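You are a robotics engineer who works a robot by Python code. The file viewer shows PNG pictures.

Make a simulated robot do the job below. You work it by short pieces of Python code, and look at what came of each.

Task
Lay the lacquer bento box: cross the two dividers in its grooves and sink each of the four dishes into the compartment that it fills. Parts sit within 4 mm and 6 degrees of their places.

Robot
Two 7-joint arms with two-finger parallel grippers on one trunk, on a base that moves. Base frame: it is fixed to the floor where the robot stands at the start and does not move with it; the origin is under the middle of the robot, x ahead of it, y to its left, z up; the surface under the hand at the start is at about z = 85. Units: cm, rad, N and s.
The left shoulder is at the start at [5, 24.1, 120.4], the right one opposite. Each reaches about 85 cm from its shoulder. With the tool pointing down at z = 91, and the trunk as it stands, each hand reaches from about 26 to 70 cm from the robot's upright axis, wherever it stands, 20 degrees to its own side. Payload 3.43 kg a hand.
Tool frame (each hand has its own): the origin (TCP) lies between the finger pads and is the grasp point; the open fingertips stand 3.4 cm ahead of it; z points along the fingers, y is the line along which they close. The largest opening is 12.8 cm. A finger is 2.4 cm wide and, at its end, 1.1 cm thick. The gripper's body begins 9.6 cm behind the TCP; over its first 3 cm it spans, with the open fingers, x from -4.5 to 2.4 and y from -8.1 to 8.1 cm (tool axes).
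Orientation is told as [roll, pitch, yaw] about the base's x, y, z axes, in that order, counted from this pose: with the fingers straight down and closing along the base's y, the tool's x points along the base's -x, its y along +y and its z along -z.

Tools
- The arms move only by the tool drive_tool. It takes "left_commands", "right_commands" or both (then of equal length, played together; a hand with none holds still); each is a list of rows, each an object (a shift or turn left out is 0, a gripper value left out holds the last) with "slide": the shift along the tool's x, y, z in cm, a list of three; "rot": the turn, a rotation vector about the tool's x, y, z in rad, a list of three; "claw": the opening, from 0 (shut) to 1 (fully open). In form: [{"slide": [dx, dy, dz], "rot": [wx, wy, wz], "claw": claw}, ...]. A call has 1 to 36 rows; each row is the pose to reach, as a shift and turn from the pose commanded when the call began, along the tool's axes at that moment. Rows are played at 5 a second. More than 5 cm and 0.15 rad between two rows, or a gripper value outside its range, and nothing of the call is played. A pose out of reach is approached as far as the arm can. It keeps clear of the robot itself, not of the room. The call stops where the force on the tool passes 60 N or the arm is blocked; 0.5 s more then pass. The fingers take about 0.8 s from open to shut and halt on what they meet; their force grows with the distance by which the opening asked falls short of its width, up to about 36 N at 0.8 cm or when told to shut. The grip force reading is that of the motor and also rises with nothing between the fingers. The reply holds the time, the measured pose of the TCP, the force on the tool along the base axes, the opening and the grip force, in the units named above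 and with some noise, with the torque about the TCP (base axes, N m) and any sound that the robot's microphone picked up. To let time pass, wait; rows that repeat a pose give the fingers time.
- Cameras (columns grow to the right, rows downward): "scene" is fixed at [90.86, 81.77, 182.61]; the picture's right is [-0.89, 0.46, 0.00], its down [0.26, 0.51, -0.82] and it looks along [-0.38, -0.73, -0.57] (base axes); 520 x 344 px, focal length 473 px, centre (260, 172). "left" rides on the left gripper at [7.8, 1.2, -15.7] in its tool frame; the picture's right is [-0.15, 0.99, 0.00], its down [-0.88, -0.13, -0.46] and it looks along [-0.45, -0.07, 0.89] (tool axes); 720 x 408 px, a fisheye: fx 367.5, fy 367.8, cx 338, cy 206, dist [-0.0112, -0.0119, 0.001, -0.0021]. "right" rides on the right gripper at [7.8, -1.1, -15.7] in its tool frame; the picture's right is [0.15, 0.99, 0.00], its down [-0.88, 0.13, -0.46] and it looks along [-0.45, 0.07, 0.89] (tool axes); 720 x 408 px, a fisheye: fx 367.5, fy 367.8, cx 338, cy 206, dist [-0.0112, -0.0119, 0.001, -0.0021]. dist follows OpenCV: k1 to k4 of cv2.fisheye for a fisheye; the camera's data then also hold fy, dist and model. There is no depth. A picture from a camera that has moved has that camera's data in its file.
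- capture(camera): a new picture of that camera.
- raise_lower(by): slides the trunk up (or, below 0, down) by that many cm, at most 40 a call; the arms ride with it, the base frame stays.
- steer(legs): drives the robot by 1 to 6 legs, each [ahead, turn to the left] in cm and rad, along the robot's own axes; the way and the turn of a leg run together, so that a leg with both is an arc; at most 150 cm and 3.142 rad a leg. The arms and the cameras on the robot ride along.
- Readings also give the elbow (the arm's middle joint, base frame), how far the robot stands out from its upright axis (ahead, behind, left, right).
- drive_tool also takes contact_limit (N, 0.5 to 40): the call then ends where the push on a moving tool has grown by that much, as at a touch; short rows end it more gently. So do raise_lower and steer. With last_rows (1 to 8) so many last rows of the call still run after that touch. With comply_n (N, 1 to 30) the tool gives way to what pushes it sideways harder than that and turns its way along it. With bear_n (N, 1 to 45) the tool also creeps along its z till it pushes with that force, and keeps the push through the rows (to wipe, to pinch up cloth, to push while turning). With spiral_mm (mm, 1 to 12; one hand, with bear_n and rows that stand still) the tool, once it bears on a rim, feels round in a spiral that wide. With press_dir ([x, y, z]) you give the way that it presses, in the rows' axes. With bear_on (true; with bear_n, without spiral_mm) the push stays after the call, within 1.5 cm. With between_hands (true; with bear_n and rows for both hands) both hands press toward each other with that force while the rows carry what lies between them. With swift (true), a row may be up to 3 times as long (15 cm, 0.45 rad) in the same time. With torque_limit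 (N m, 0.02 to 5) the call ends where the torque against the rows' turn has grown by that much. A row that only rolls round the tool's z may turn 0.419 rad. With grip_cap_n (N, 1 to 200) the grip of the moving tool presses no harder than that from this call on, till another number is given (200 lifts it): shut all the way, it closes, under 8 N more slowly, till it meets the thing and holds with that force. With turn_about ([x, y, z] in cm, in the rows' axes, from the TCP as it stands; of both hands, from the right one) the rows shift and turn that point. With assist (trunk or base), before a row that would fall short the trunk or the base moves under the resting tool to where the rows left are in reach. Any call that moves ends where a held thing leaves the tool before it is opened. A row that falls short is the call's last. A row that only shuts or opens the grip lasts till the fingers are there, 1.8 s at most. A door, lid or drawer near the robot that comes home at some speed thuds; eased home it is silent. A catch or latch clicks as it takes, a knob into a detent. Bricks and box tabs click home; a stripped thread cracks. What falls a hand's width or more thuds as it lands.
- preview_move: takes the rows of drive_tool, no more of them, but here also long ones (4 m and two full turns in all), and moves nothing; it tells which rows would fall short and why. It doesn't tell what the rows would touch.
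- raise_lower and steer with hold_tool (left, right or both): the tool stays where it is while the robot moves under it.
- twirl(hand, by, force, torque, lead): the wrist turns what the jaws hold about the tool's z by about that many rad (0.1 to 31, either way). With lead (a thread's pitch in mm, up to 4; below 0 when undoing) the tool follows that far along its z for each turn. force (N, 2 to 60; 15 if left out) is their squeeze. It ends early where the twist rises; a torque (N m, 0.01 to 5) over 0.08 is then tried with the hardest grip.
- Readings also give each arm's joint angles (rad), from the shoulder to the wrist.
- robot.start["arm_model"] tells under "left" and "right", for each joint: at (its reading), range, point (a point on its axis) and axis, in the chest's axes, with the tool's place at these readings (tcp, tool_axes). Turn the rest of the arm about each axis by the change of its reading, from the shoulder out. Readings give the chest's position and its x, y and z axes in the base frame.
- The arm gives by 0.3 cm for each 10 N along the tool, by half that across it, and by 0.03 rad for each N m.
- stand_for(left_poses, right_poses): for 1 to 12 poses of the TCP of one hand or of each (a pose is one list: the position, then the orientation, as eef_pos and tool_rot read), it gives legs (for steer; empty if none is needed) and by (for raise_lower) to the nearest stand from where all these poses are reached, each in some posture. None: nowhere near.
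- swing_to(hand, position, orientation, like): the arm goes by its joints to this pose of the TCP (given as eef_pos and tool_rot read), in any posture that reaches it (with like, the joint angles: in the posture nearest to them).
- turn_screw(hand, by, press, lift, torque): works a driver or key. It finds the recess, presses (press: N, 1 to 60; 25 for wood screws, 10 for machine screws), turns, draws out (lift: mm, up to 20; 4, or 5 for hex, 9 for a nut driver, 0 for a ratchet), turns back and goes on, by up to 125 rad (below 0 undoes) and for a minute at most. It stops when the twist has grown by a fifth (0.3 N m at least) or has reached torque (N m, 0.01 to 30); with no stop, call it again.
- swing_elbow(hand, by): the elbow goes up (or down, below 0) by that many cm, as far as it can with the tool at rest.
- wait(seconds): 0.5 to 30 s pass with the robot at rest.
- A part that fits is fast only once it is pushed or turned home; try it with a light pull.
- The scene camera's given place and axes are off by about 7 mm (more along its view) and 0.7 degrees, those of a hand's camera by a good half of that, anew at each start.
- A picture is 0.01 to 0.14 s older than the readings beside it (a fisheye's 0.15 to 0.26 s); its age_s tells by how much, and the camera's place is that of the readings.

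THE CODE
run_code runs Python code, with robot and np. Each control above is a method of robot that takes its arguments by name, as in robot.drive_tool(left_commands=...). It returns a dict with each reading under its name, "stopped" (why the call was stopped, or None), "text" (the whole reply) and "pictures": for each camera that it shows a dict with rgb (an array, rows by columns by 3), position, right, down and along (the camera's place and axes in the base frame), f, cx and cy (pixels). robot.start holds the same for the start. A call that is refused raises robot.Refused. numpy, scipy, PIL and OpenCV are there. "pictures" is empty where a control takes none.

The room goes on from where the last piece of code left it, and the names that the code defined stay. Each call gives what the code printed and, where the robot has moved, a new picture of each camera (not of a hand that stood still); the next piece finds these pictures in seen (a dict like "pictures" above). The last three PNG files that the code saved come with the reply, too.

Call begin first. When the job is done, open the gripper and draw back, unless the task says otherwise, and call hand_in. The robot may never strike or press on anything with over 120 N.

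Request:
begin()

```text
The code runs in /workdir/runs/start0.
clock: 0.0
left_eef_pos: [41.84, 33.53, 117.01]
left_tool_rot: [-0.001, 0.0, 0.0]
left_force: [0.2, -0.2, 0.1]
left_ft_torque: [0.02, 0.0, -0.01]
left_gripper_width: 12.78
left_finger_force: 0.0
left_joint angles: [1.979, 1.052, -1.447, 1.703, -1.285, 2.011, -2.412]
left_elbow: [20.77, 49.78, 127.37]
right_eef_pos: [33.63, -46.0, 117.84]
right_tool_rot: [0.0, -0.001, -0.001]
right_force: [-0.6, 0.0, 0.6]
right_ft_torque: [0.03, 0.02, 0.02]
right_gripper_width: 12.79
right_finger_force: 0.0
right_joint angles: [1.852, -0.244, 1.173, 1.77, 1.187, 1.951, 1.487]
right_elbow: [34.01, -18.43, 129.4]
trunk travel left (down, up): [-37.5, 2.6]
robot x, y, heading: [-0.15, -0.06, 0.001]
stands out: [46.7, 28.0, 56.5, 54.2]
chest position: [-0.02, 0.04, 120.42]
chest axes: [[1.0, 0.0, 0.0], [0.0, 1.0, 0.0], [0.0, 0.0, 1.0]]
at 0 s; pictures: scene, right, left
```

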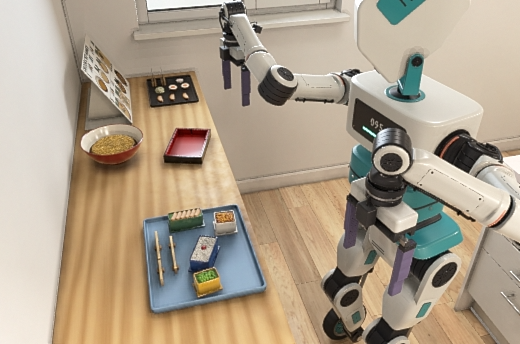

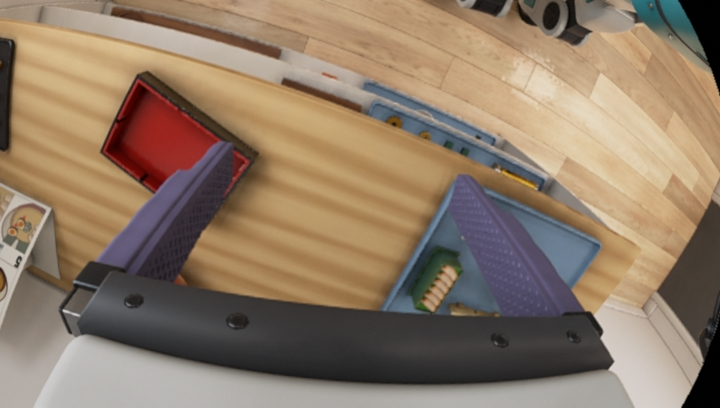

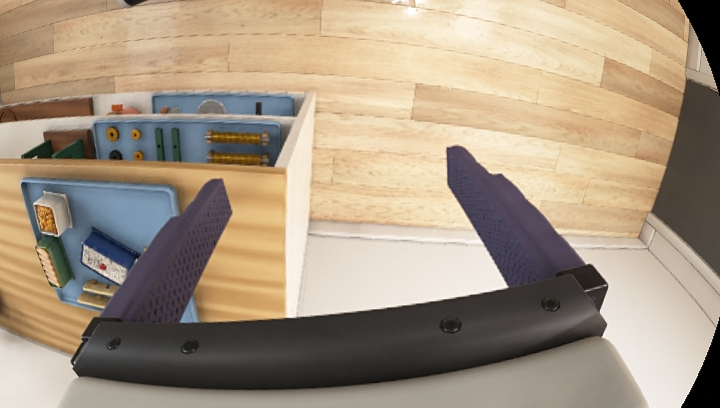

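```python
from PIL import Image
import cv2
s=robot.start
print(s.keys())
for k,v in s.items():
    if k not in ('pictures','text'): print(k,v)
for c,p in s['pictures'].items():
    print(c,{k:v for k,v in p.items() if k!='rgb'})
im=Image.fromarray(s['pictures']['scene']['rgb'])
im.crop((120,100,290,330)).resize((170*5,230*5),Image.LANCZOS).save('a.png')
```

```text
dict_keys(['stopped', 'text', 'clock', 'left_eef_pos', 'left_tool_rot', 'left_force', 'left_ft_torque', 'left_gripper_width', 'left_finger_force', 'left_joint angles', 'left_elbow', 'right_eef_pos', 'right_tool_rot', 'right_force', 'right_ft_torque', 'right_gripper_width', 'right_finger_force', 'right_joint angles', 'right_elbow', 'trunk travel left (down, up)', 'robot x, y, heading', 'stands out', 'chest position', 'chest axes', 'pictures', 'arm_model'])
stopped None
clock 0.0
left_eef_pos [41.84, 33.53, 117.01]
left_tool_rot [-0.001, 0.0, 0.0]
left_force [0.2, -0.2, 0.1]
left_ft_torque [0.02, 0.0, -0.01]
left_gripper_width 12.78
left_finger_force 0.0
left_joint angles [1.979, 1.052, -1.447, 1.703, -1.285, 2.011, -2.412]
left_elbow [20.77, 49.78, 127.37]
right_eef_pos [33.63, -46.0, 117.84]
right_tool_rot [0.0, -0.001, -0.001]
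right_force [-0.6, 0.0, 0.6]
right_ft_torque [0.03, 0.02, 0.02]
right_gripper_width 12.79
right_finger_force 0.0
right_joint angles [1.852, -0.244, 1.173, 1.77, 1.187, 1.951, 1.487]
right_elbow [34.01, -18.43, 129.4]
trunk travel left (down, up) [-37.5, 2.6]
robot x, y, heading [-0.15, -0.06, 0.001]
stands out [46.7, 28.0, 56.5, 54.2]
chest position [-0.02, 0.04, 120.42]
chest axes [[1.0, 0.0, 0.0], [0.0, 1.0, 0.0], [0.0, 0.0, 1.0]]
arm_model {'left': {'at': [1.97938, 1.05191, -1.44723, 1.70431, -1.28421, 2.00992, -2.41187], 'range': [[-1.15192, 2.96706], [-0.40143, 2.56563], [-2.56563, 2.56563], [0.03491, 2.51327], [-2.86234, 2.86234], [-2.00713, 2.00713], [-3.00197, 3.00197]], 'point': [[5.0, 17.67, 0.0], [5.0, 24.11, 0.0], [9.23, 32.19, 1.83], [20.59, 50.05, 7.02], [28.17, 45.85, 11.61], [41.93, 33.54, 20.29], [41.93, 33.54, 14.79]], 'axis': [[0.0, -1.0, 0.0], [-0.3973, 0.0, 0.9177], [-0.455, -0.8684, -0.197], [0.4926, -0.0612, -0.8681], [-0.6747, 0.6033, -0.4253], [0.6665, 0.7455, 0.0001], [-0.0001, 0.0, 1.0]], 'slides': [False, False, False, False, False, False, False], 'tcp': [41.93, 33.54, -3.31], 'tool_axes': [[-1.0, -0.0001, -0.0001], [-0.0001, 1.0, 0.0], [0.0001, 0.0, -1.0]]}, 'right': {'at': [1.85127, -0.24365, 1.17356, 1.76889, 1.1863, 1.95128, 1.48615], 'range': [[-1.15192, 2.96706], [-0.40143, 2.56563], [-2.56563, 2.56563], [0.03491, 2.51327], [-2.86234, 2.86234], [-2.00713, 2.00713], [-3.00197, 3.00197]], 'point': [[5.0, -17.68, 0.0], [5.0, -24.12, 0.0], [13.67, -21.87, 2.5], [34.12, -18.42, 9.19], [35.24, -27.18, 13.46], [33.62, -46.05, 21.05], [33.63, -46.05, 15.55]], 'axis': [[0.0, -1.0, 0.0], [0.2768, 0.0, -0.9609], [0.9325, 0.2413, 0.2686], [0.3449, -0.3755, -0.8603], [-0.0789, -0.9249, 0.372], [0.9964, -0.0848, 0.0005], [0.0004, -0.0007, -1.0]], 'slides':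 [False, False, False, False, False, False, False], 'tcp': [33.64, -46.07, -2.55], 'tool_axes': [[-1.0, 0.0003, -0.0004], [0.0003, 1.0, -0.0007], [0.0004, -0.0007, -1.0]]}}
scene {'position': array([ 90.86,  81.77, 182.61]), 'right': array([-0.8859,  0.4639,  0.    ]), 'down': array([ 0.2648,  0.5057, -0.821 ]), 'along': array([-0.3809, -0.7273, -0.5709]), 'f': 472.6, 'cx': 260.0, 'cy': 172.0, 'age_s': 0.091}
right {'position': array([ 25.71, -47.26, 133.42]), 'right': array([-0.1464,  0.9893,  0.0013]), 'down': array([0.8806, 0.1297, 0.4558]), 'along': array([ 0.4507,  0.0679, -0.8901]), 'f': 367.5, 'cx': 338.0, 'cy': 206.0, 'fy': 367.8, 'dist': array([-0.0112, -0.0119,  0.001 , -0.0021]), 'model': 'fisheye', 'age_s': 0.183}
left {'position': array([ 34.07,  34.52, 132.68]), 'right': array([1.464e-01, 9.892e-01, 7.000e-04]), 'down': array([ 0.8803, -0.1306,  0.456 ]), 'along': array([ 0.4512, -0.0662, -0.89  ]), 'f': 367.5, 'cx': 338.0, 'cy': 206.0, 'fy': 367.8, 'dist': array([-0.0112, -0.0119,  0.001 , -0.0021]), 'model': 'fisheye', 'age_s': 0.179}
at 0 s; pictures: a.png
```

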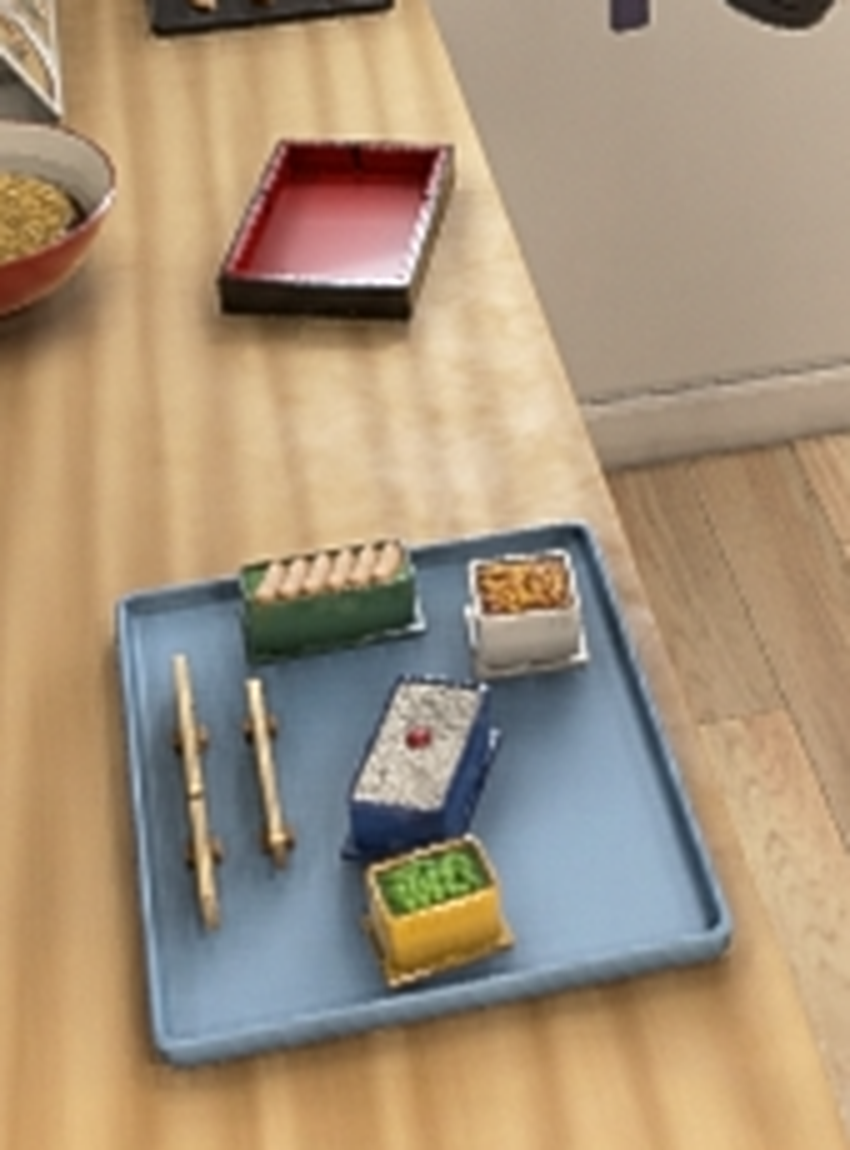

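```python
from scipy.spatial.transform import Rotation as Rot
def ray(p,u,v):
    u=np.asarray(u,float);v=np.asarray(v,float)
    x=(u-p['cx'])/p['f']; y=(v-p['cy'])/p.get('fy',p['f'])
    if p.get('model')=='fisheye':
        td=np.hypot(x,y); k=p['dist']; t=td.copy()
        for _ in range(12):
            t2=t*t
            g=t*(1+k[0]*t2+k[1]*t2**2+k[2]*t2**3+k[3]*t2**4)-td
            dg=1+3*k[0]*t2+5*k[1]*t2**2+7*k[2]*t2**3+9*k[3]*t2**4
            t=t-g/dg
        s=np.sin(t)/np.maximum(td,1e-9)
        c=np.stack([x*s,y*s,np.cos(t)],-1)
    else:
        c=np.stack([x,y,np.ones_like(x)],-1)
    M=np.array([p['right'],p['down'],p['along']])
    d=c@M
    return d/np.linalg.norm(d,axis=-1,keepdims=True)
def proj(p,P):
    P=np.asarray(P,float)
    M=np.array([p['right'],p['down'],p['along']])
    c=(P-p['position'])@M.T
    if p.get('model')=='fisheye':
        r=np.hypot(c[...,0],c[...,1]); t=np.arctan2(r,c[...,2]); k=p['dist'];t2=t*t
        td=t*(1+k[0]*t2+k[1]*t2**2+k[2]*t2**3+k[3]*t2**4)
        s=td/np.maximum(r,1e-9)
        return np.stack([p['cx']+p['f']*c[...,0]*s,p['cy']+p['fy']*c[...,1]*s],-1)
    return np.stack([p['cx']+p['f']*c[...,0]/c[...,2],p['cy']+p['f']*c[...,1]/c[...,2]],-1)
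def onz(p,u,v,z):
    d=ray(p,u,v); t=(z-p['position'][2])/d[...,2]
    return p['position']+d*t[...,None] if np.ndim(t) else p['position']+d*t
def ortho(p,x0,x1,y0,y1,z,sc=20,grid=5,name=None):
    # picture: up=+x, left=+y
    xs=x1-(np.arange(int((x1-x0)*sc))+.5)/sc; ys=y1-(np.arange(int((y1-y0)*sc))+.5)/sc
    X,Y=np.meshgrid(xs,ys,indexing='ij')
    uv=proj(p,np.stack([X,Y,np.full_like(X,z)],-1)).astype(np.float32)
    o=cv2.remap(np.ascontiguousarray(p['rgb']),uv[...,0],uv[...,1],cv2.INTER_CUBIC)
    if grid:
        o2=o.copy()
        for x in np.arange(np.ceil(x0/grid)*grid,x1,grid):
            r=int((x1-x)*sc); cv2.line(o2,(0,r),(o.shape[1],r),(255,255,255),1); cv2.putText(o,'%g'%x,(2,r-2),0,.45,(0,255,255),1);cv2.putText(o2,'%g'%x,(2,r-2),0,.45,(0,255,255),1)
        for y in np.arange(np.ceil(y0/grid)*grid,y1,grid):
            c=int((y1-y)*sc); cv2.line(o2,(c,0),(c,o.shape[0]),(255,255,255),1); cv2.putText(o,'%g'%y,(c+2,12),0,.45,(0,255,255),1);cv2.putText(o2,'%g'%y,(c+2,12),0,.45,(0,255,255),1)
        o=cv2.addWeighted(o,.7,o2,.3,0)
    if name: Image.fromarray(o).save(name)
    return o
P=s['pictures']
ortho(P['scene'],10,90,-90,40,85,sc=9,name='a.png')
ortho(P['right'],10,90,-90,40,85,sc=9,name='b.png')
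ortho(P['left'],10,90,-90,40,85,sc=9,name='c.png');
```

```text
at 0 s; pictures: a.png, b.png, c.png
```

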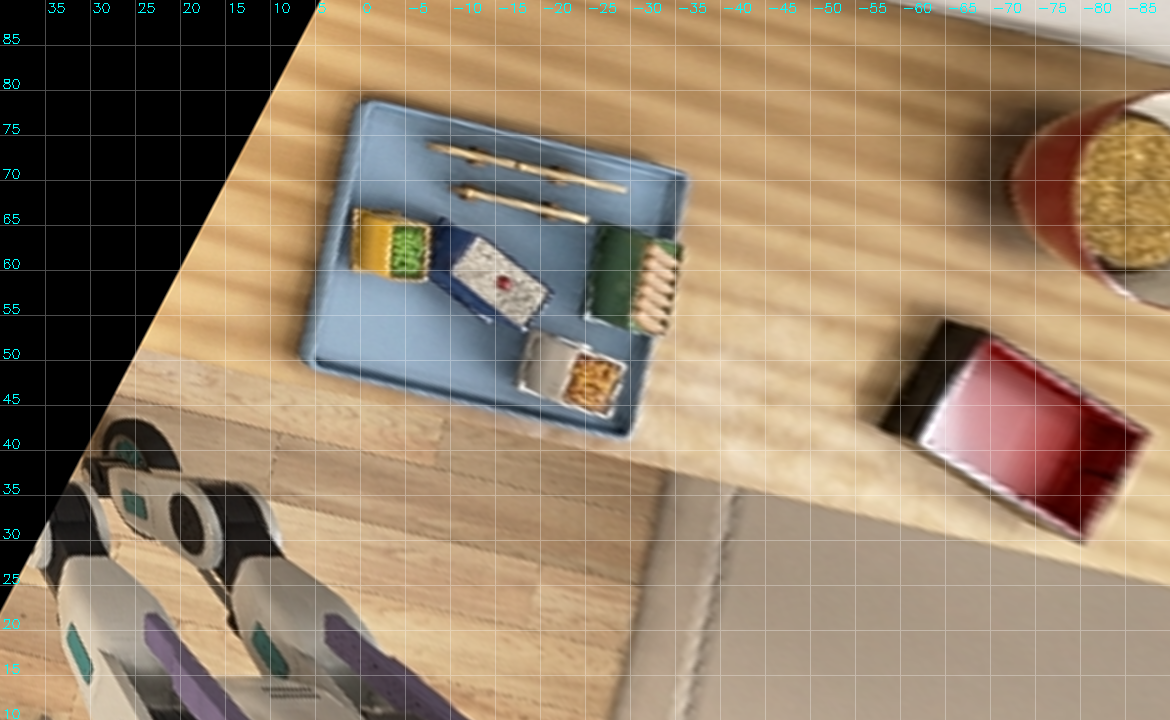

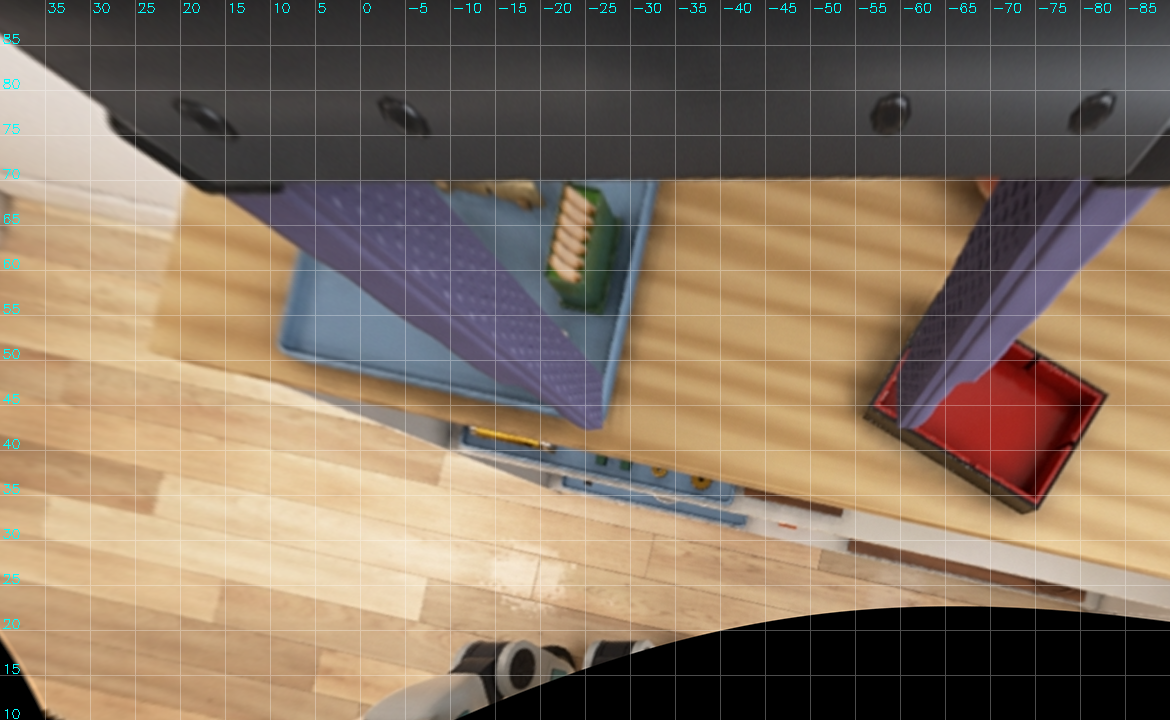

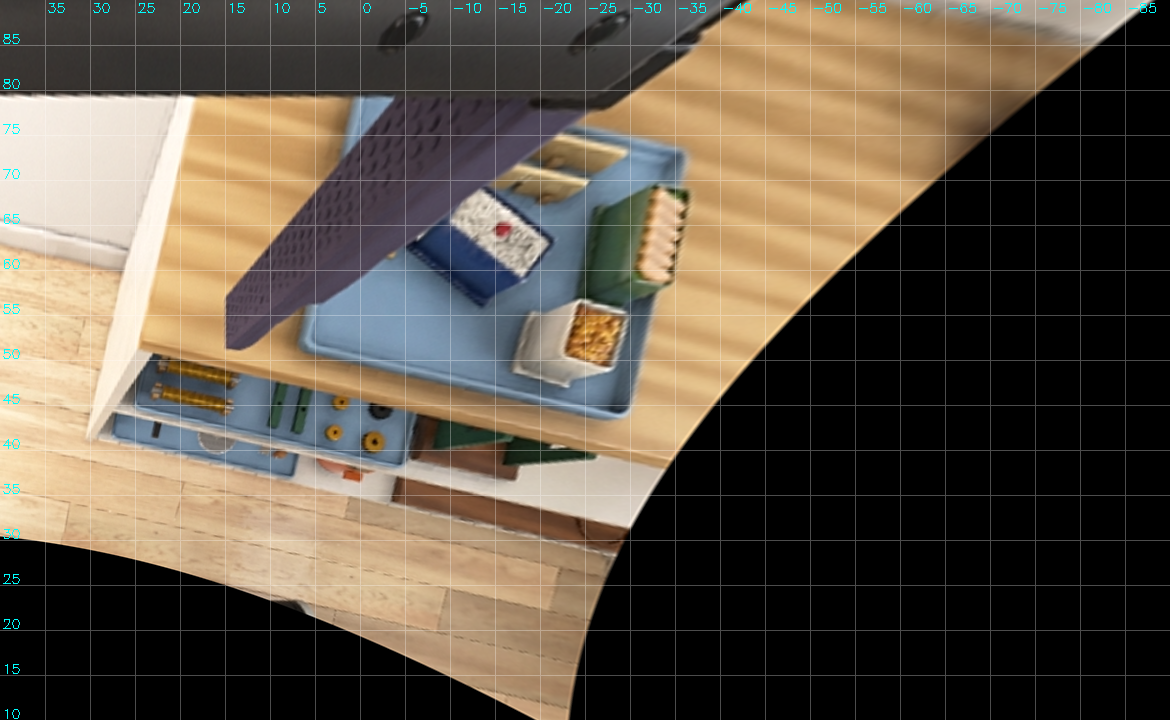

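```python
R0=np.diag([-1.,1,-1])
def Rof(rpy): return Rot.from_euler('xyz',rpy).as_matrix()@R0
def rpyof(R): return Rot.from_matrix(R@R0).as_euler('xyz')
last=dict(robot.start)
def upd(r):
    global last
    for k,v in r.items():
        if k!='pictures': last[k]=v
    return r
def pose(h='right'): return np.array(last[h+'_eef_pos'],float),Rof(last[h+'_tool_rot'])
def brief(r,h='right'):
    print('t',r.get('clock'),'stop',r['stopped'],'pos',r.get(h+'_eef_pos'),'rot',r.get(h+'_tool_rot'),'F',r.get(h+'_force'),'T',r.get(h+'_ft_torque'),'w',r.get(h+'_gripper_width'),'gf',r.get(h+'_finger_force'))
def mkrows(p0,Ra,way,step=3.0,rstep=0.1,claw=None):
    rows=[];pc,Rc=p0,Ra
    for (p1,R1) in way:
        p1=np.asarray(p1,float)
        rv=Rot.from_matrix(Rc.T@R1).as_rotvec()
        n=max(1,int(np.ceil(max(np.linalg.norm(p1-pc)/step,np.linalg.norm(rv)/rstep))))
        for i in range(1,n+1):
            f=i/n; p=pc+(p1-pc)*f; R=Rc@Rot.from_rotvec(rv*f).as_matrix()
            row={'slide':[float(a) for a in Ra.T@(p-p0)],'rot':[float(a) for a in Rot.from_matrix(Ra.T@R).as_rotvec()]}
            if claw is not None: row['claw']=float(claw)
            rows.append(row)
        pc,Rc=p1,R1
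    return rows
def goto(p,rpy=None,h='right',step=3.0,rstep=0.1,claw=None,hold=0,quiet=False,**kw):
    p0,Ra=pose(h)
    R1=Ra if rpy is None else (rpy if np.shape(rpy)==(3,3) else Rof(rpy))
    rows=mkrows(p0,Ra,[(p,R1)],step,rstep,claw)
    rows+= [rows[-1]]*hold
    assert len(rows)<=36,len(rows)
    r=upd(robot.drive_tool(**{h+'_commands':rows},**kw))
    if not quiet: brief(r,h)
    return r
def prev(p,rpy,h='right',step=3.0):
    p0,Ra=pose(h)
    rows=mkrows(p0,Ra,[(p,Rof(rpy))],step,0.12)
    r=robot.preview_move(**{h+'_commands':rows}); print(r['text']); return r
poses=[[43,-69,91,0,0,-0.55],[43,-69,105,0,0,-0.55],[71,-18,90,0,0,-0.22+1.57],[62,-3,90,0,0,0],[51,-21,90,0,0,0]]
r=robot.stand_for(right_poses=poses); print(r)
r=robot.stand_for(right_poses=poses[:2]); print(r)
r=robot.stand_for(right_poses=poses[2:]); print(r)
prev([42,-68,110],[0,0,-0.55]);
```

```text
{'stopped': None, 'text': 'legs: [[0.0, -0.464], [16.77, 0.0], [0.0, 0.726]]\nby: 0.0', 'legs': [[0.0, -0.464], [16.77, 0.0], [0.0, 0.726]], 'by': 0.0, 'pictures': {}}
{'stopped': None, 'text': 'legs: [[0.0, -0.785], [10.61, 0.0], [0.0, 0.785]]\nby: 0.0', 'legs': [[0.0, -0.785], [10.61, 0.0], [0.0, 0.785]], 'by': 0.0, 'pictures': {}}
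{'stopped': None, 'text': 'legs: [[15.0, 0.0], [0.0, 0.262]]\nby: 0.0', 'legs': [[15.0, 0.0], [0.0, 0.262]], 'by': 0.0, 'pictures': {}}
every row is in reach
at 0 s; pictures: scene
```

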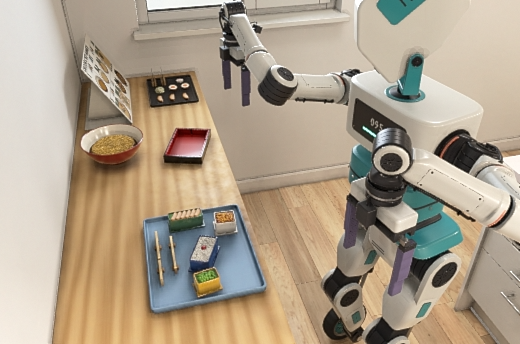

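```python
r=goto([42,-68,106],[0,0,-0.55])
def big(p,box=None,sc=2,name='a.png'):
    im=Image.fromarray(p['rgb'])
    if box: im=im.crop(box)
    im=im.resize((int(im.width*sc),int(im.height*sc)),Image.BICUBIC)
    im.save(name)
def cap(c='right'):
    r=robot.capture(camera=c); upd(r); return r['pictures'][c]
p=cap(); V={'box0':p}
ortho(p,28,60,-85,-52,89,sc=28,name='a.png');
```

```text
t 2.3 stop None pos [42.03, -68.19, 106.16] rot [-0.001, 0.003, -0.549] F [0.3, -0.6, 0.5] T [0.02, -0.01, 0.01] w 12.79 gf 0.0
at 2 s; pictures: scene, right, a.png
```

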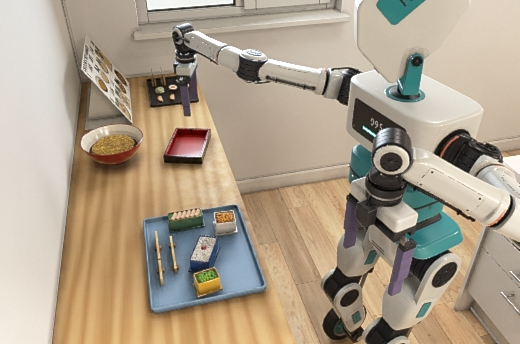

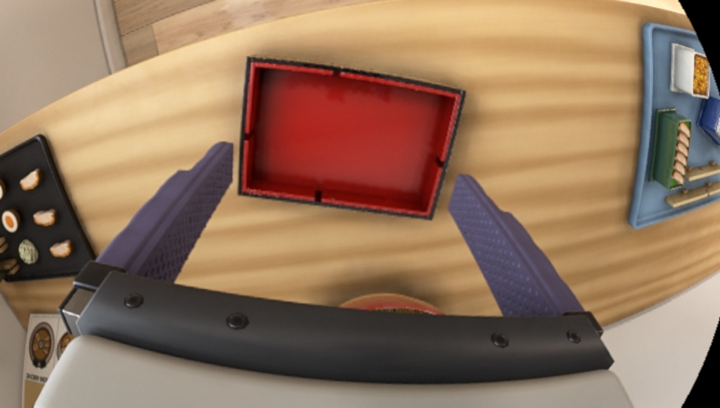

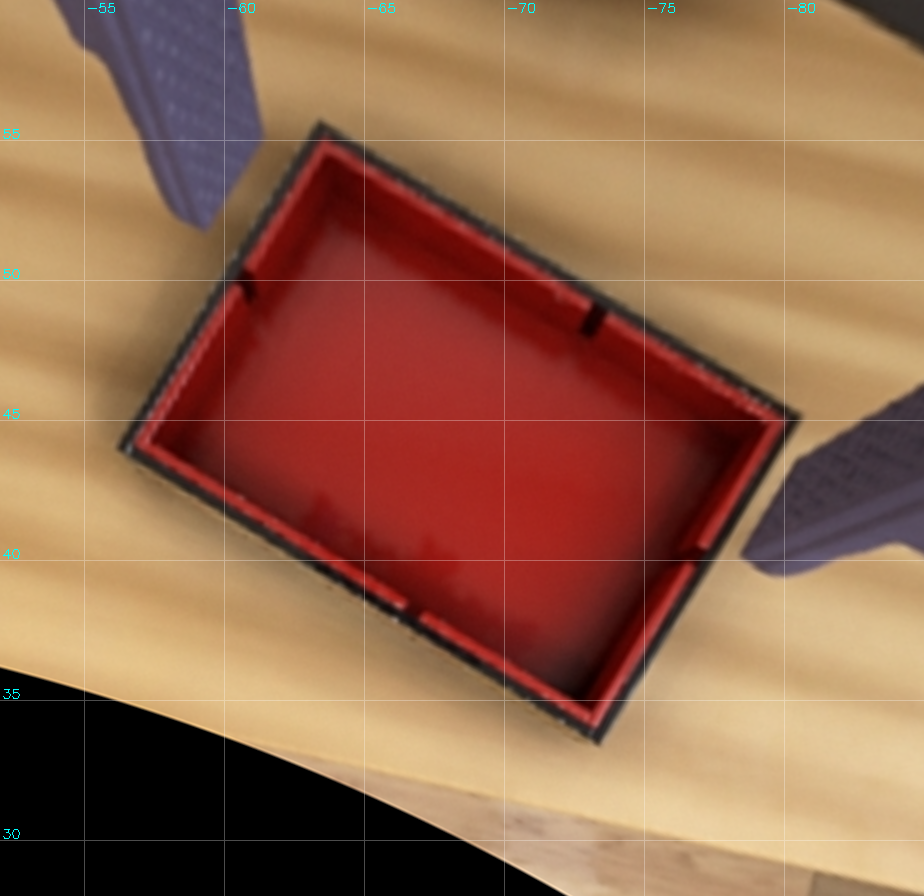

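```python
P=robot.start['pictures']
for uv in [(335,322),(325,330),(340,335)]: print(onz(P['scene'],*uv,5))
for uv in [(480,14),(570,42),(520,10),(600,20)]: print(onz(P['right'],*uv,5))
print(onz(P['left'],408,5,5))
ortho(P['right'],-30,70,-70,50,3,sc=8,grid=10,name='a.png')
ortho(P['left'],-30,70,-70,50,3,sc=8,grid=10,name='b.png')
big(P['scene'],(260,180,520,344),4,'c.png')
```

```text
[ -2.58106549 -23.57568051   5.        ]
[  3.83509057 -22.10764683   5.        ]
[ -0.54460396 -16.87661338   5.        ]
[8.30233225 0.92913408 5.        ]
[ 6.46332727 41.60102822  5.        ]
[ 1.79035306 16.39590627  5.        ]
[-8.56188962 55.30969711  5.        ]
[27.12785817 59.44704864  5.        ]
at 2 s; pictures: a.png, b.png, c.png
```

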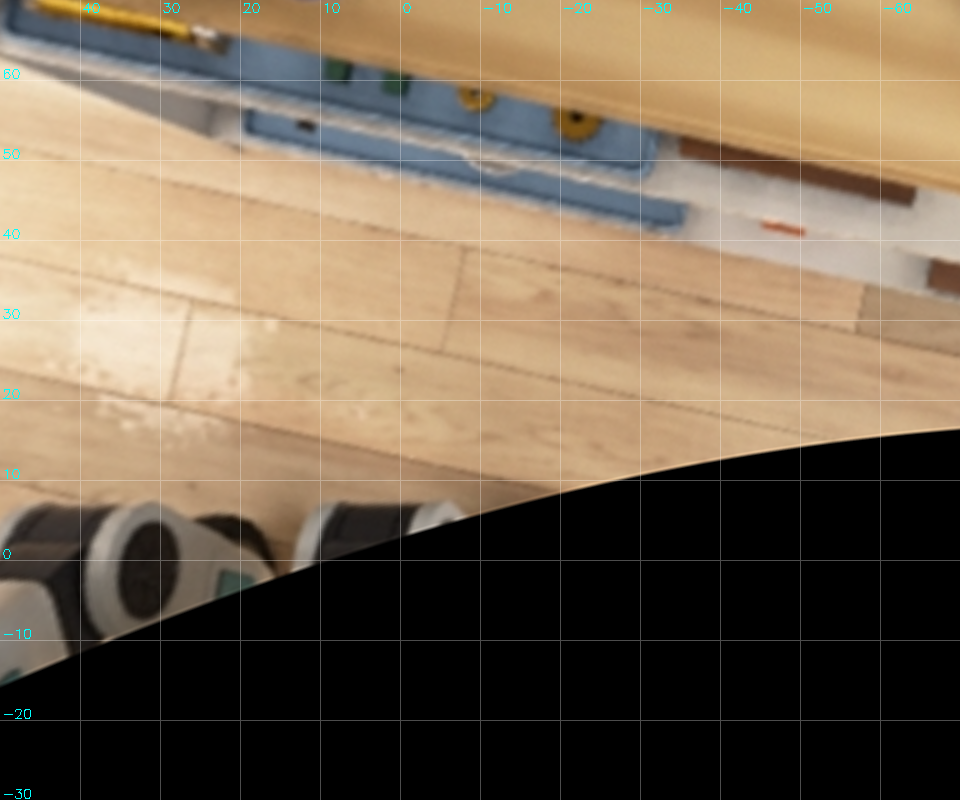

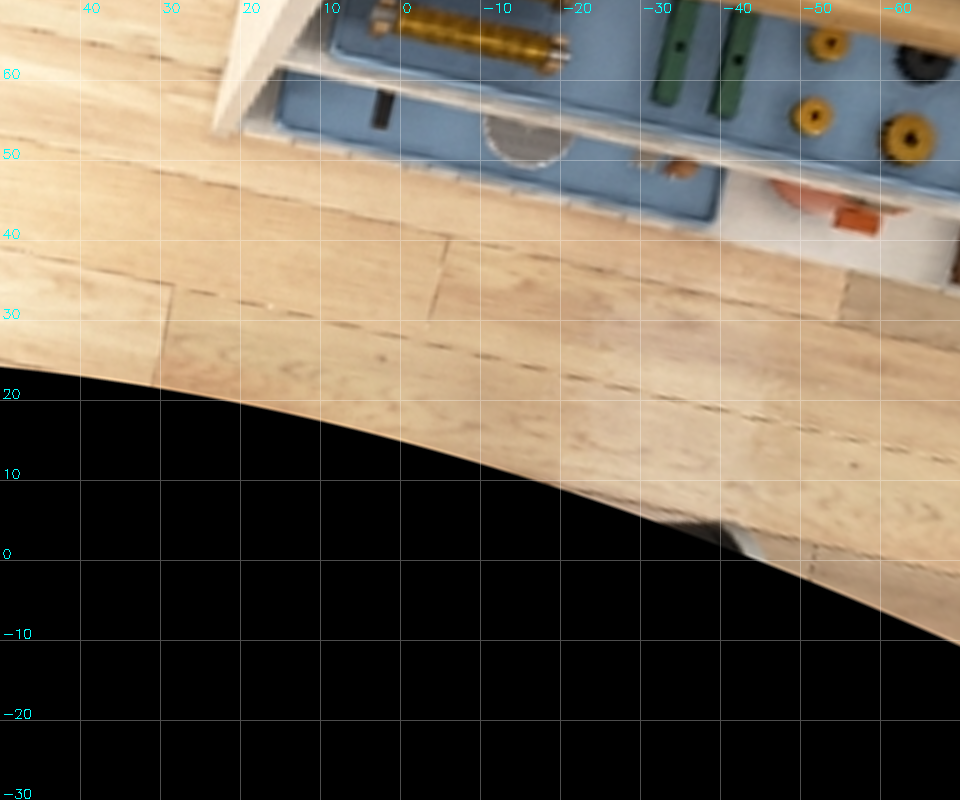

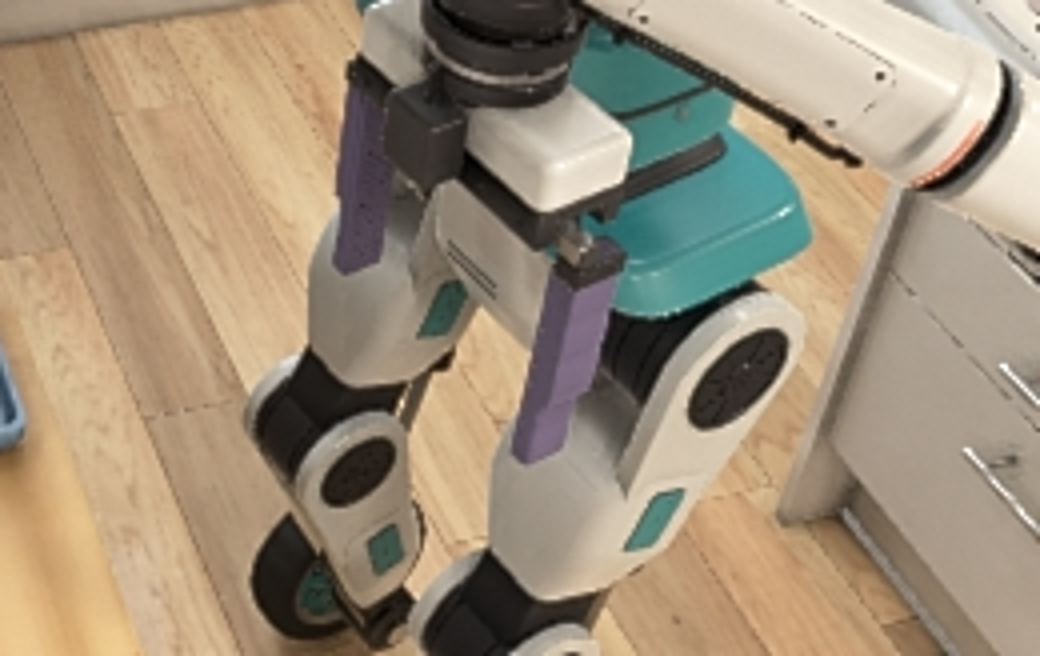

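```python
r=goto([36,-40,116],[0,0,-0.3])
r=upd(robot.steer(legs=[[0.0,-0.464],[15.5,0.0],[0.0,0.68]])); print(r['text'])
```

```text
t 5.9 stop None pos [36.06, -39.73, 115.69] rot [-0.002, -0.006, -0.303] F [0.0, -0.6, -0.5] T [0.01, -0.02, 0.02] w 12.79 gf 0.1
clock: 10.6
left_eef_pos: [47.04, 35.31, 116.95]
left_tool_rot: [0.001, 0.0, 0.23]
left_force: [0.8, -0.5, -0.1]
left_ft_torque: [0.03, -0.03, 0.02]
left_gripper_width: 12.78
left_finger_force: 0.0
left_joint angles: [1.977, 1.054, -1.445, 1.709, -1.285, 2.009, -2.41]
left_elbow: [22.39, 46.66, 127.3]
right_eef_pos: [58.22, -37.38, 115.71]
right_tool_rot: [-0.003, -0.001, -0.069]
right_force: [0.3, -0.2, -0.6]
right_ft_torque: [0.03, 0.01, 0.02]
right_gripper_width: 12.79
right_finger_force: 0.2
right_joint angles: [2.676, -0.325, 2.236, 1.862, 0.585, 1.271, 2.44]
right_elbow: [36.71, -17.69, 146.47]
trunk travel left (down, up): [-37.5, 2.6]
robot x, y, heading: [13.87, -6.98, 0.232]
stands out: [46.7, 28.0, 56.5, 48.0]
chest position: [14.0, -6.96, 120.38]
chest axes: [[0.9731, 0.2302, -0.0001], [-0.2302, 0.9731, 0.0003], [0.0001, -0.0003, 1.0]]
at 11 s; pictures: scene, right, left
```

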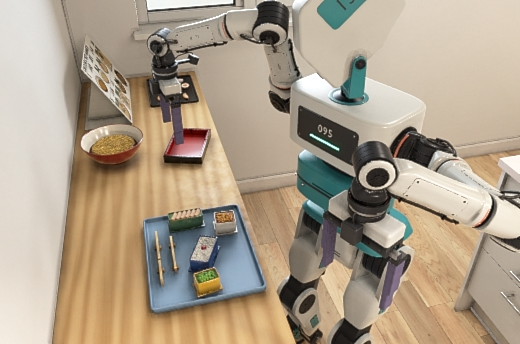

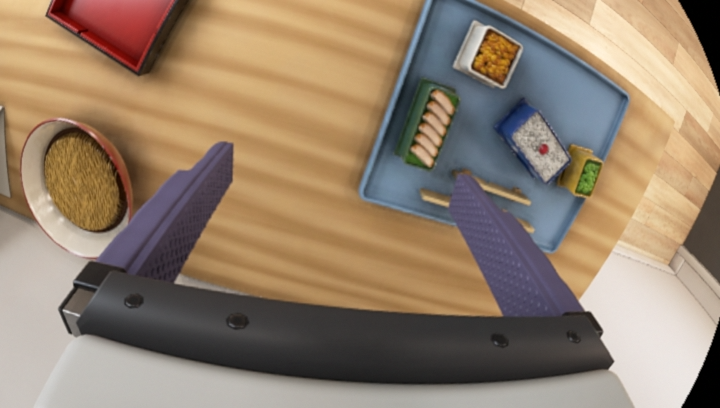

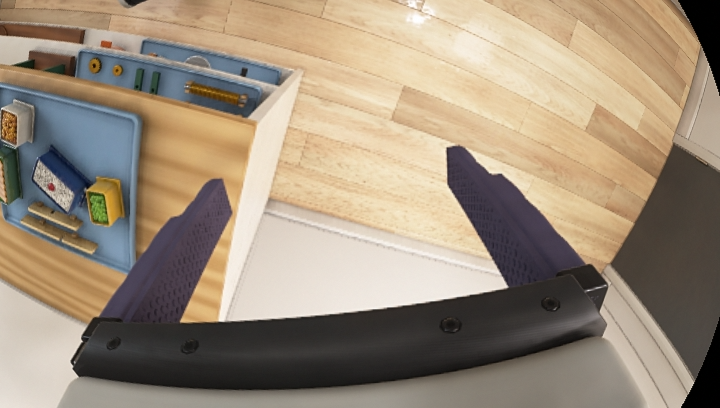

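```python
def view(name,p,rpy,**kw):
    goto(p,rpy,**kw)
    robot.wait(seconds=0.5)
    r=robot.capture(camera='right'); upd(r)
    q=dict(r['pictures']['right']); q['tcp']=pose()
    V[name]=q
    return q
p=view('t0',[60,-14,108],[0,0,-0.22])
ortho(p,42,82,-34,10,88,sc=24,name='a.png')
p=view('t1',[66,-16,100],[0,0,-0.22])
big(p,(150,0,600,330),2.6,'b.png')
```

```text
t 12.1 stop None pos [58.72, -31.04, 113.83] rot [-0.008, 0.001, -0.106] F [0.0, 0.4, 0.4] T [0.0, -0.03, 0.0] w 12.79 gf 0.0
t 12.9 stop None pos [58.73, -31.04, 113.85] rot [-0.005, 0.001, -0.106] F [-0.5, -0.9, -0.2] T [-0.04, -0.04, 0.02] w 12.79 gf 0.1
at 13 s; pictures: scene, right, a.png, b.png
```

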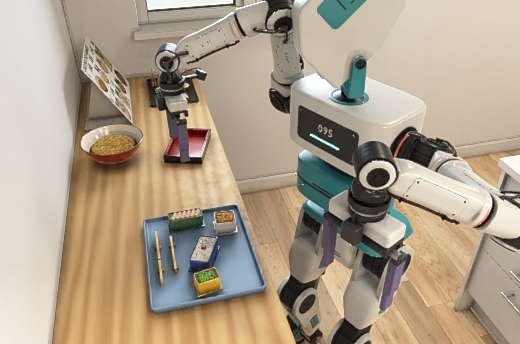

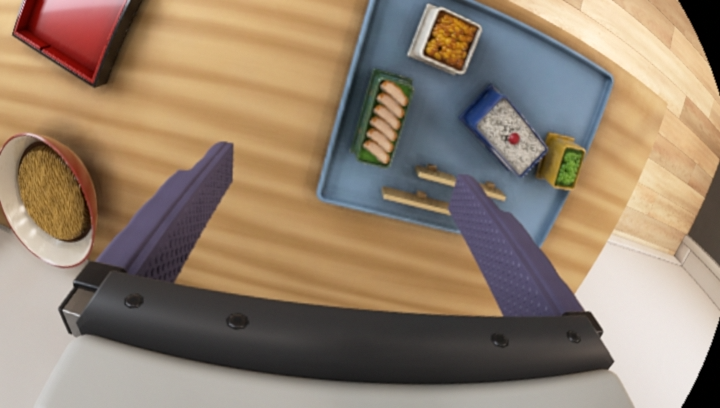

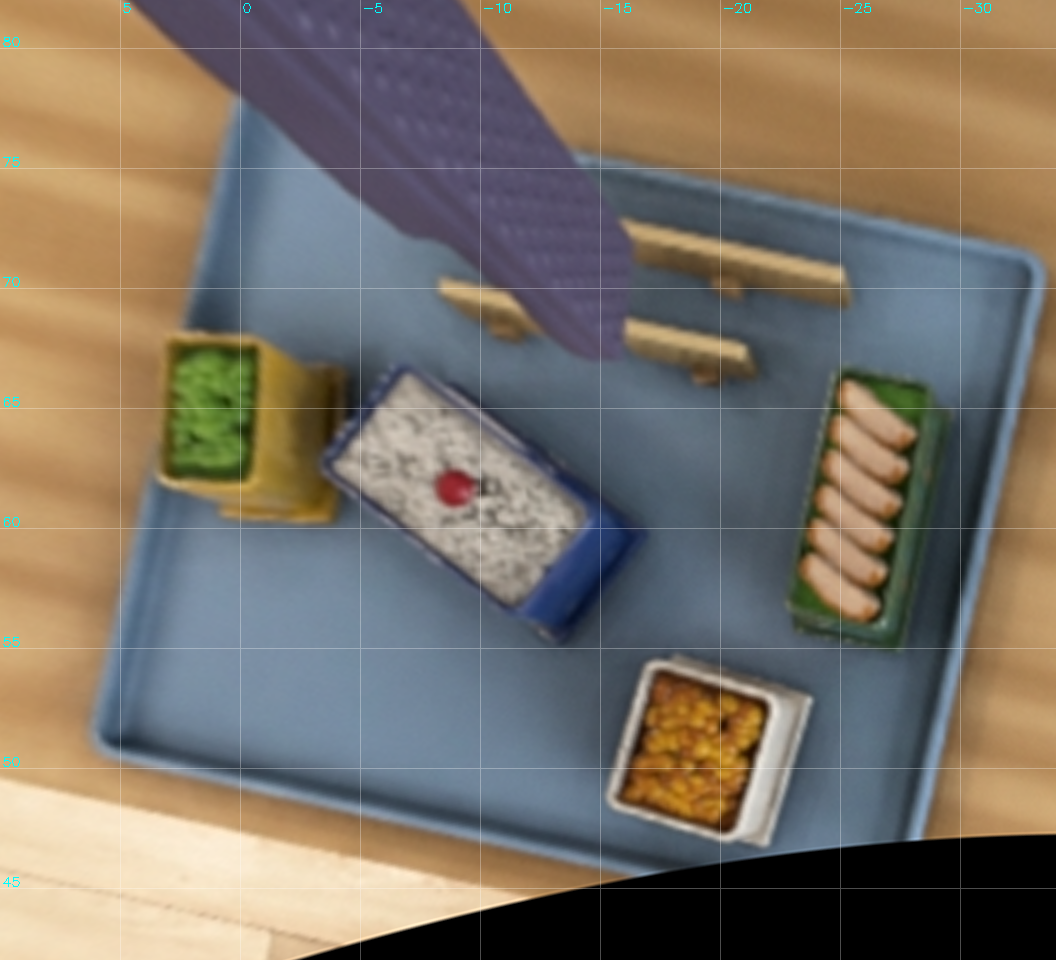

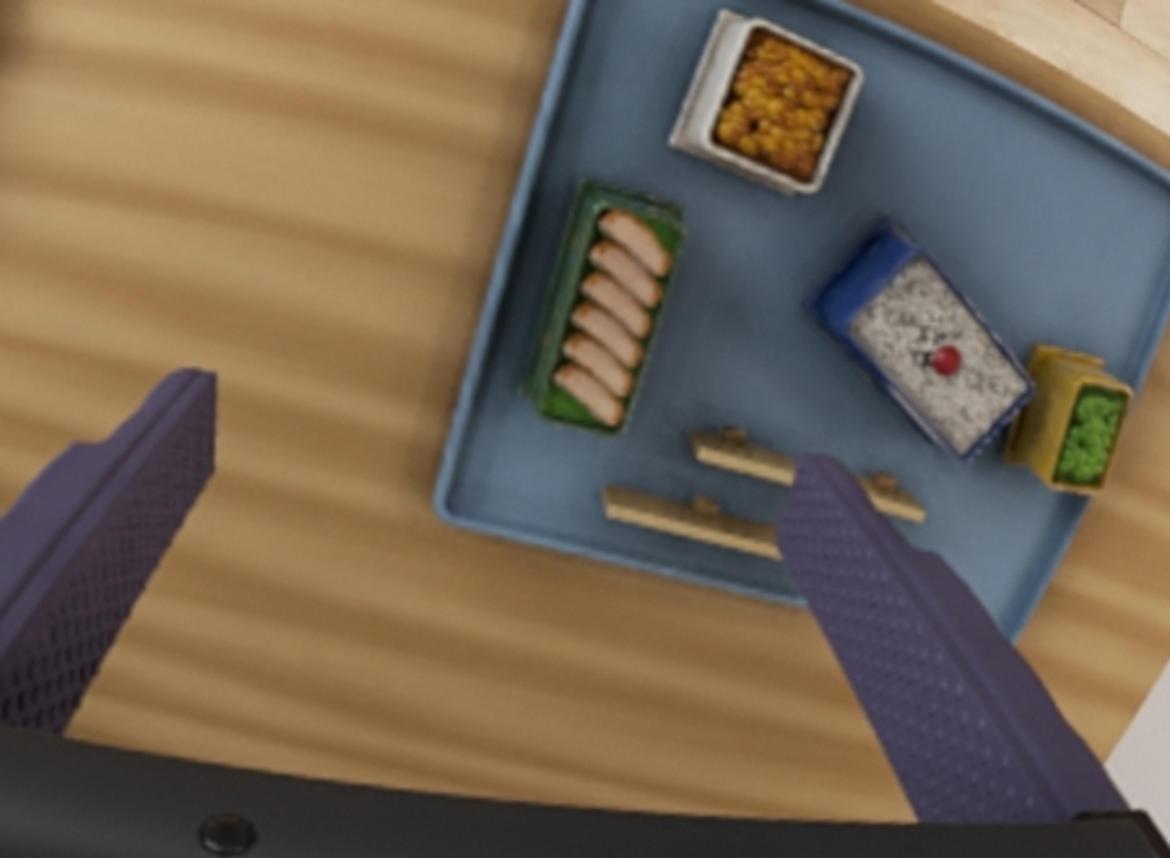

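```python
print(last['text'])
prev([60,-14,108],[0,0,-0.22]);
AM=robot.start['arm_model']
def fk(q,h='right'):
    m=AM[h]; T=np.eye(4); pts=[]
    for i in range(7):
        a=np.array(m['axis'][i]); a=a/np.linalg.norm(a); p=np.array(m['point'][i])
        pts.append(T[:3,:3]@p+T[:3,3])
        Ti=np.eye(4); Ti[:3,:3]=Rot.from_rotvec(a*(q[i]-m['at'][i])).as_matrix(); Ti[:3,3]=p-Ti[:3,:3]@p
        T=T@Ti
    C=np.array(last['chest axes']).T; c=np.array(last['chest position'])
    pos=T[:3,:3]@np.array(m['tcp'])+T[:3,3]; R=T[:3,:3]@np.array(m['tool_axes']).T
    return C@pos+c, C@R, np.array([C@x+c for x in pts])
print(fk(last['right_joint angles']),pose())
```

```text
taken
right hand would fall short: row 1, 2, 3, 4, 5, 6, 7 (row 1: the arm would meet the robot's body; short by 2.6 cm and 0.017 rad; another posture of the arm reaches the last pose; with assist the robot looks for a place from which the rows are in reach)
(array([ 58.81019343, -31.06820645, 113.79320198]), array([[-0.99440993,  0.10534537, -0.00170843],
       [ 0.10535461,  0.99438939, -0.00650219],
       [ 0.00101413, -0.00664628, -0.99997773]]), array([[ 22.923776  , -22.97914   , 120.42      ],
       [ 24.409484  , -29.24526   , 120.42      ],
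       [ 26.57535554, -25.94648385, 128.84067223],
       [ 33.51796302, -18.88640716, 148.25231467],
       [ 42.35697711, -22.42103202, 145.88614462],
       [ 58.84915757, -30.91585147, 137.3926924 ],
       [ 58.8391414 , -30.94293763, 131.89275913]])) (array([ 58.73, -31.04, 113.85]), array([[-0.99438676,  0.10579531, -0.00152338],
       [ 0.10580156,  0.99437536, -0.00486612],
       [ 0.001     , -0.00499998, -0.999987  ]]))
at 13 s; pictures: scene
```

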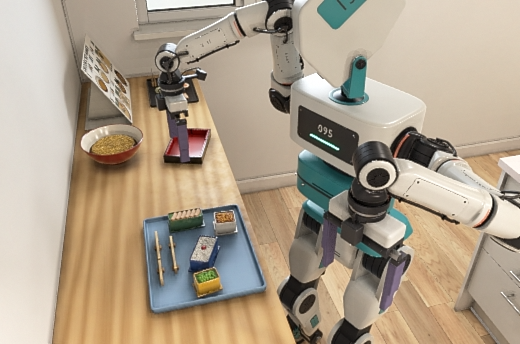

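```python
from scipy.optimize import least_squares
def ik(p,rpy,q0,h='right',w=0.02):
    R=Rof(rpy); rg=np.array(AM[h]['range']); q0=np.clip(q0,rg[:,0]+.06,rg[:,1]-.06)
    def f(q):
        a,B,_=fk(q,h)
        return np.r_[(a-p)*.1,Rot.from_matrix(B@R.T).as_rotvec()*3,w*(q-q0)]
    s=least_squares(f,q0,bounds=(rg[:,0]+.05,rg[:,1]-.05))
    a,B,pts=fk(s.x,h)
    return s.x,np.linalg.norm(a-p),pts[3]
np.set_printoptions(precision=3,suppress=True,linewidth=160)
qn=np.array([1.9,0.7,1.3,1.5,1.0,1.6,2.0])
for P_,y in [([60,-25,110],-.22),([71,-16,90],-.22),([71,-16,90],1.35),([71,-16,90],-1.79),([44,-68,90],-.55),([44,-68,90],1.02),([44,-68,90],-2.12),([62,-3,90],0),([51,-21,90],0)]:
    best=None
    for q7 in (-2,0,2):
        qq=qn.copy();qq[6]=q7
        s=ik(np.array(P_),[0,0,y],qq)
        if s[1]<.3 and (best is None or np.linalg.norm(s[0][:6]-qn[:6])<np.linalg.norm(best[0][:6]-qn[:6])): best=s
    print(P_,y,best)
```

```text
[60, -25, 110] -0.22 None
[71, -16, 90] -0.22 None
[71, -16, 90] 1.35 None
[71, -16, 90] -1.79 None
[44, -68, 90] -0.55 (array([1.785, 0.576, 1.849, 1.668, 1.417, 1.164, 1.738]), np.float64(0.0015170933830865095), array([ 52.514, -41.586, 125.185]))
[44, -68, 90] 1.02 (array([1.758, 0.57 , 1.842, 1.668, 1.44 , 1.188, 0.164]), np.float64(0.0012881246544234814), array([ 52.698, -41.389, 124.561]))
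[44, -68, 90] -2.12 (array([ 1.9  ,  0.605,  1.879,  1.667,  1.316,  1.064, -2.952]), np.float64(0.002498271853896476), array([ 51.51 , -42.547, 127.735]))
[62, -3, 90] 0 None
[51, -21, 90] 0 None
at 13 s; pictures: none, as the robot has not moved
```

```python
rng=np.random.default_rng(0)
rg=np.array(AM['right']['range'])
def allik(P_,rpy,n=25):
    out=[]
    for i in range(n):
        s=ik(np.array(P_,float),rpy,rng.uniform(rg[:,0],rg[:,1]),w=0.003)
        if s[1]<.2: out.append(s)
    out.sort(key=lambda s:s[2][1])
    return out
for P_,y in [([60,-25,110],-.22),([71,-16,90],1.35),([62,-3,90],0)]:
    print(P_,y)
    for s_ in allik(P_,[0,0,y]): print('  ',s_[0],s_[2])
```

```text
[60, -25, 110] -0.22
   [-0.965  2.115  1.26   1.923  1.93  -1.668  1.318] [ 44.767 -50.672 129.977]
   [-0.79   2.157  1.037  1.923 -1.143  1.571 -1.864] [ 43.688 -50.238 132.77 ]
   [ 1.615  1.016 -1.186  1.924  1.748 -1.957  1.4  ] [ 47.633 -49.817 121.964]
   [ 1.615  1.016 -1.186  1.924  1.748 -1.957  1.4  ] [ 47.633 -49.817 121.964]
   [ 1.615  1.016 -1.186  1.924  1.748 -1.957  1.4  ] [ 47.633 -49.817 121.964]
   [ 1.615  1.016 -1.186  1.924  1.748 -1.957  1.4  ] [ 47.633 -49.817 121.964]
   [ 1.615  1.016 -1.186  1.924 -1.393  1.957 -1.741] [ 47.639 -49.81  121.964]
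   [ 1.615  1.016 -1.186  1.924 -1.393  1.957 -1.741] [ 47.639 -49.81  121.964]
   [ 2.471  0.937 -2.264  1.924  2.057 -1.493  1.24 ] [ 42.785 -49.616 134.991]
   [-0.367  2.499  0.391  1.924  2.361 -1.193  1.013] [ 39.048 -44.243 143.348]
   [-0.359  2.516  0.374  1.923 -0.763  1.18  -2.143] [ 38.885 -43.875 143.687]
[71, -16, 90] 1.35
   [ 1.399  0.652 -1.521  1.419  1.444 -1.496 -0.349] [ 53.186 -40.112 116.092]
   [ 1.382  0.651 -1.496  1.418 -1.713  1.509  2.791] [ 53.134 -40.098 115.726]
   [ 1.443  0.652 -1.59   1.418 -1.657  1.46   2.797] [ 53.331 -40.082 117.096]
   [ 1.825  0.542 -2.213  1.418  1.894 -1.118 -0.387] [ 53.858 -37.291 126.16 ]
   [ 0.893  0.415 -0.647  1.418 -2.331  1.957  2.574] [ 49.883 -34.922 103.574]
   [ 0.893  0.415 -0.647  1.418 -2.331  1.957  2.574] [ 49.883 -34.921 103.574]
[62, -3, 90] 0
   [ 1.286  0.378 -1.4    1.552  1.305 -1.627  1.376] [ 54.301 -32.045 112.447]
   [ 1.69   0.338 -1.95   1.552 -1.445  1.236 -1.738] [ 55.312 -30.68  123.232]
   [ 1.749  0.313 -2.034  1.552  1.763 -1.173  1.393] [ 55.142 -30.02  124.873]
   [ 0.942  0.233 -0.913  1.552  0.895 -1.957  1.205] [ 50.428 -28.835 103.456]
   [ 0.942  0.233 -0.913  1.552  0.895 -1.957  1.205] [ 50.428 -28.835 103.456]
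   [ 0.942  0.233 -0.913  1.552  0.895 -1.957  1.205] [ 50.428 -28.835 103.456]
   [ 2.055  0.055 -2.516  1.552 -0.845  0.805 -1.964] [ 51.964 -23.237 133.44 ]
at 13 s; pictures: none, as the robot has not moved
```

```python
qB,e,el=ik(np.array([54,-36,112.]),[0,0,-0.22],np.array([2.0,1.0,-1.7,2.0,1.8,-1.6,1.2]))
print(qB,e,el)
try:
    r=upd(robot.swing_to(hand='right',position=[54,-36,112],orientation=[0,0,-0.22],like=[float(a) for a in qB])); print(r['text'])
except robot.Refused as ex: print('refused',ex)
```

```text
[ 2.128  1.428 -1.623  2.096  1.906 -1.956  1.185] 0.000959392594391918 [ 36.743 -57.564 123.709]
refused it found no way there; nothing moved
at 13 s; pictures: scene
```

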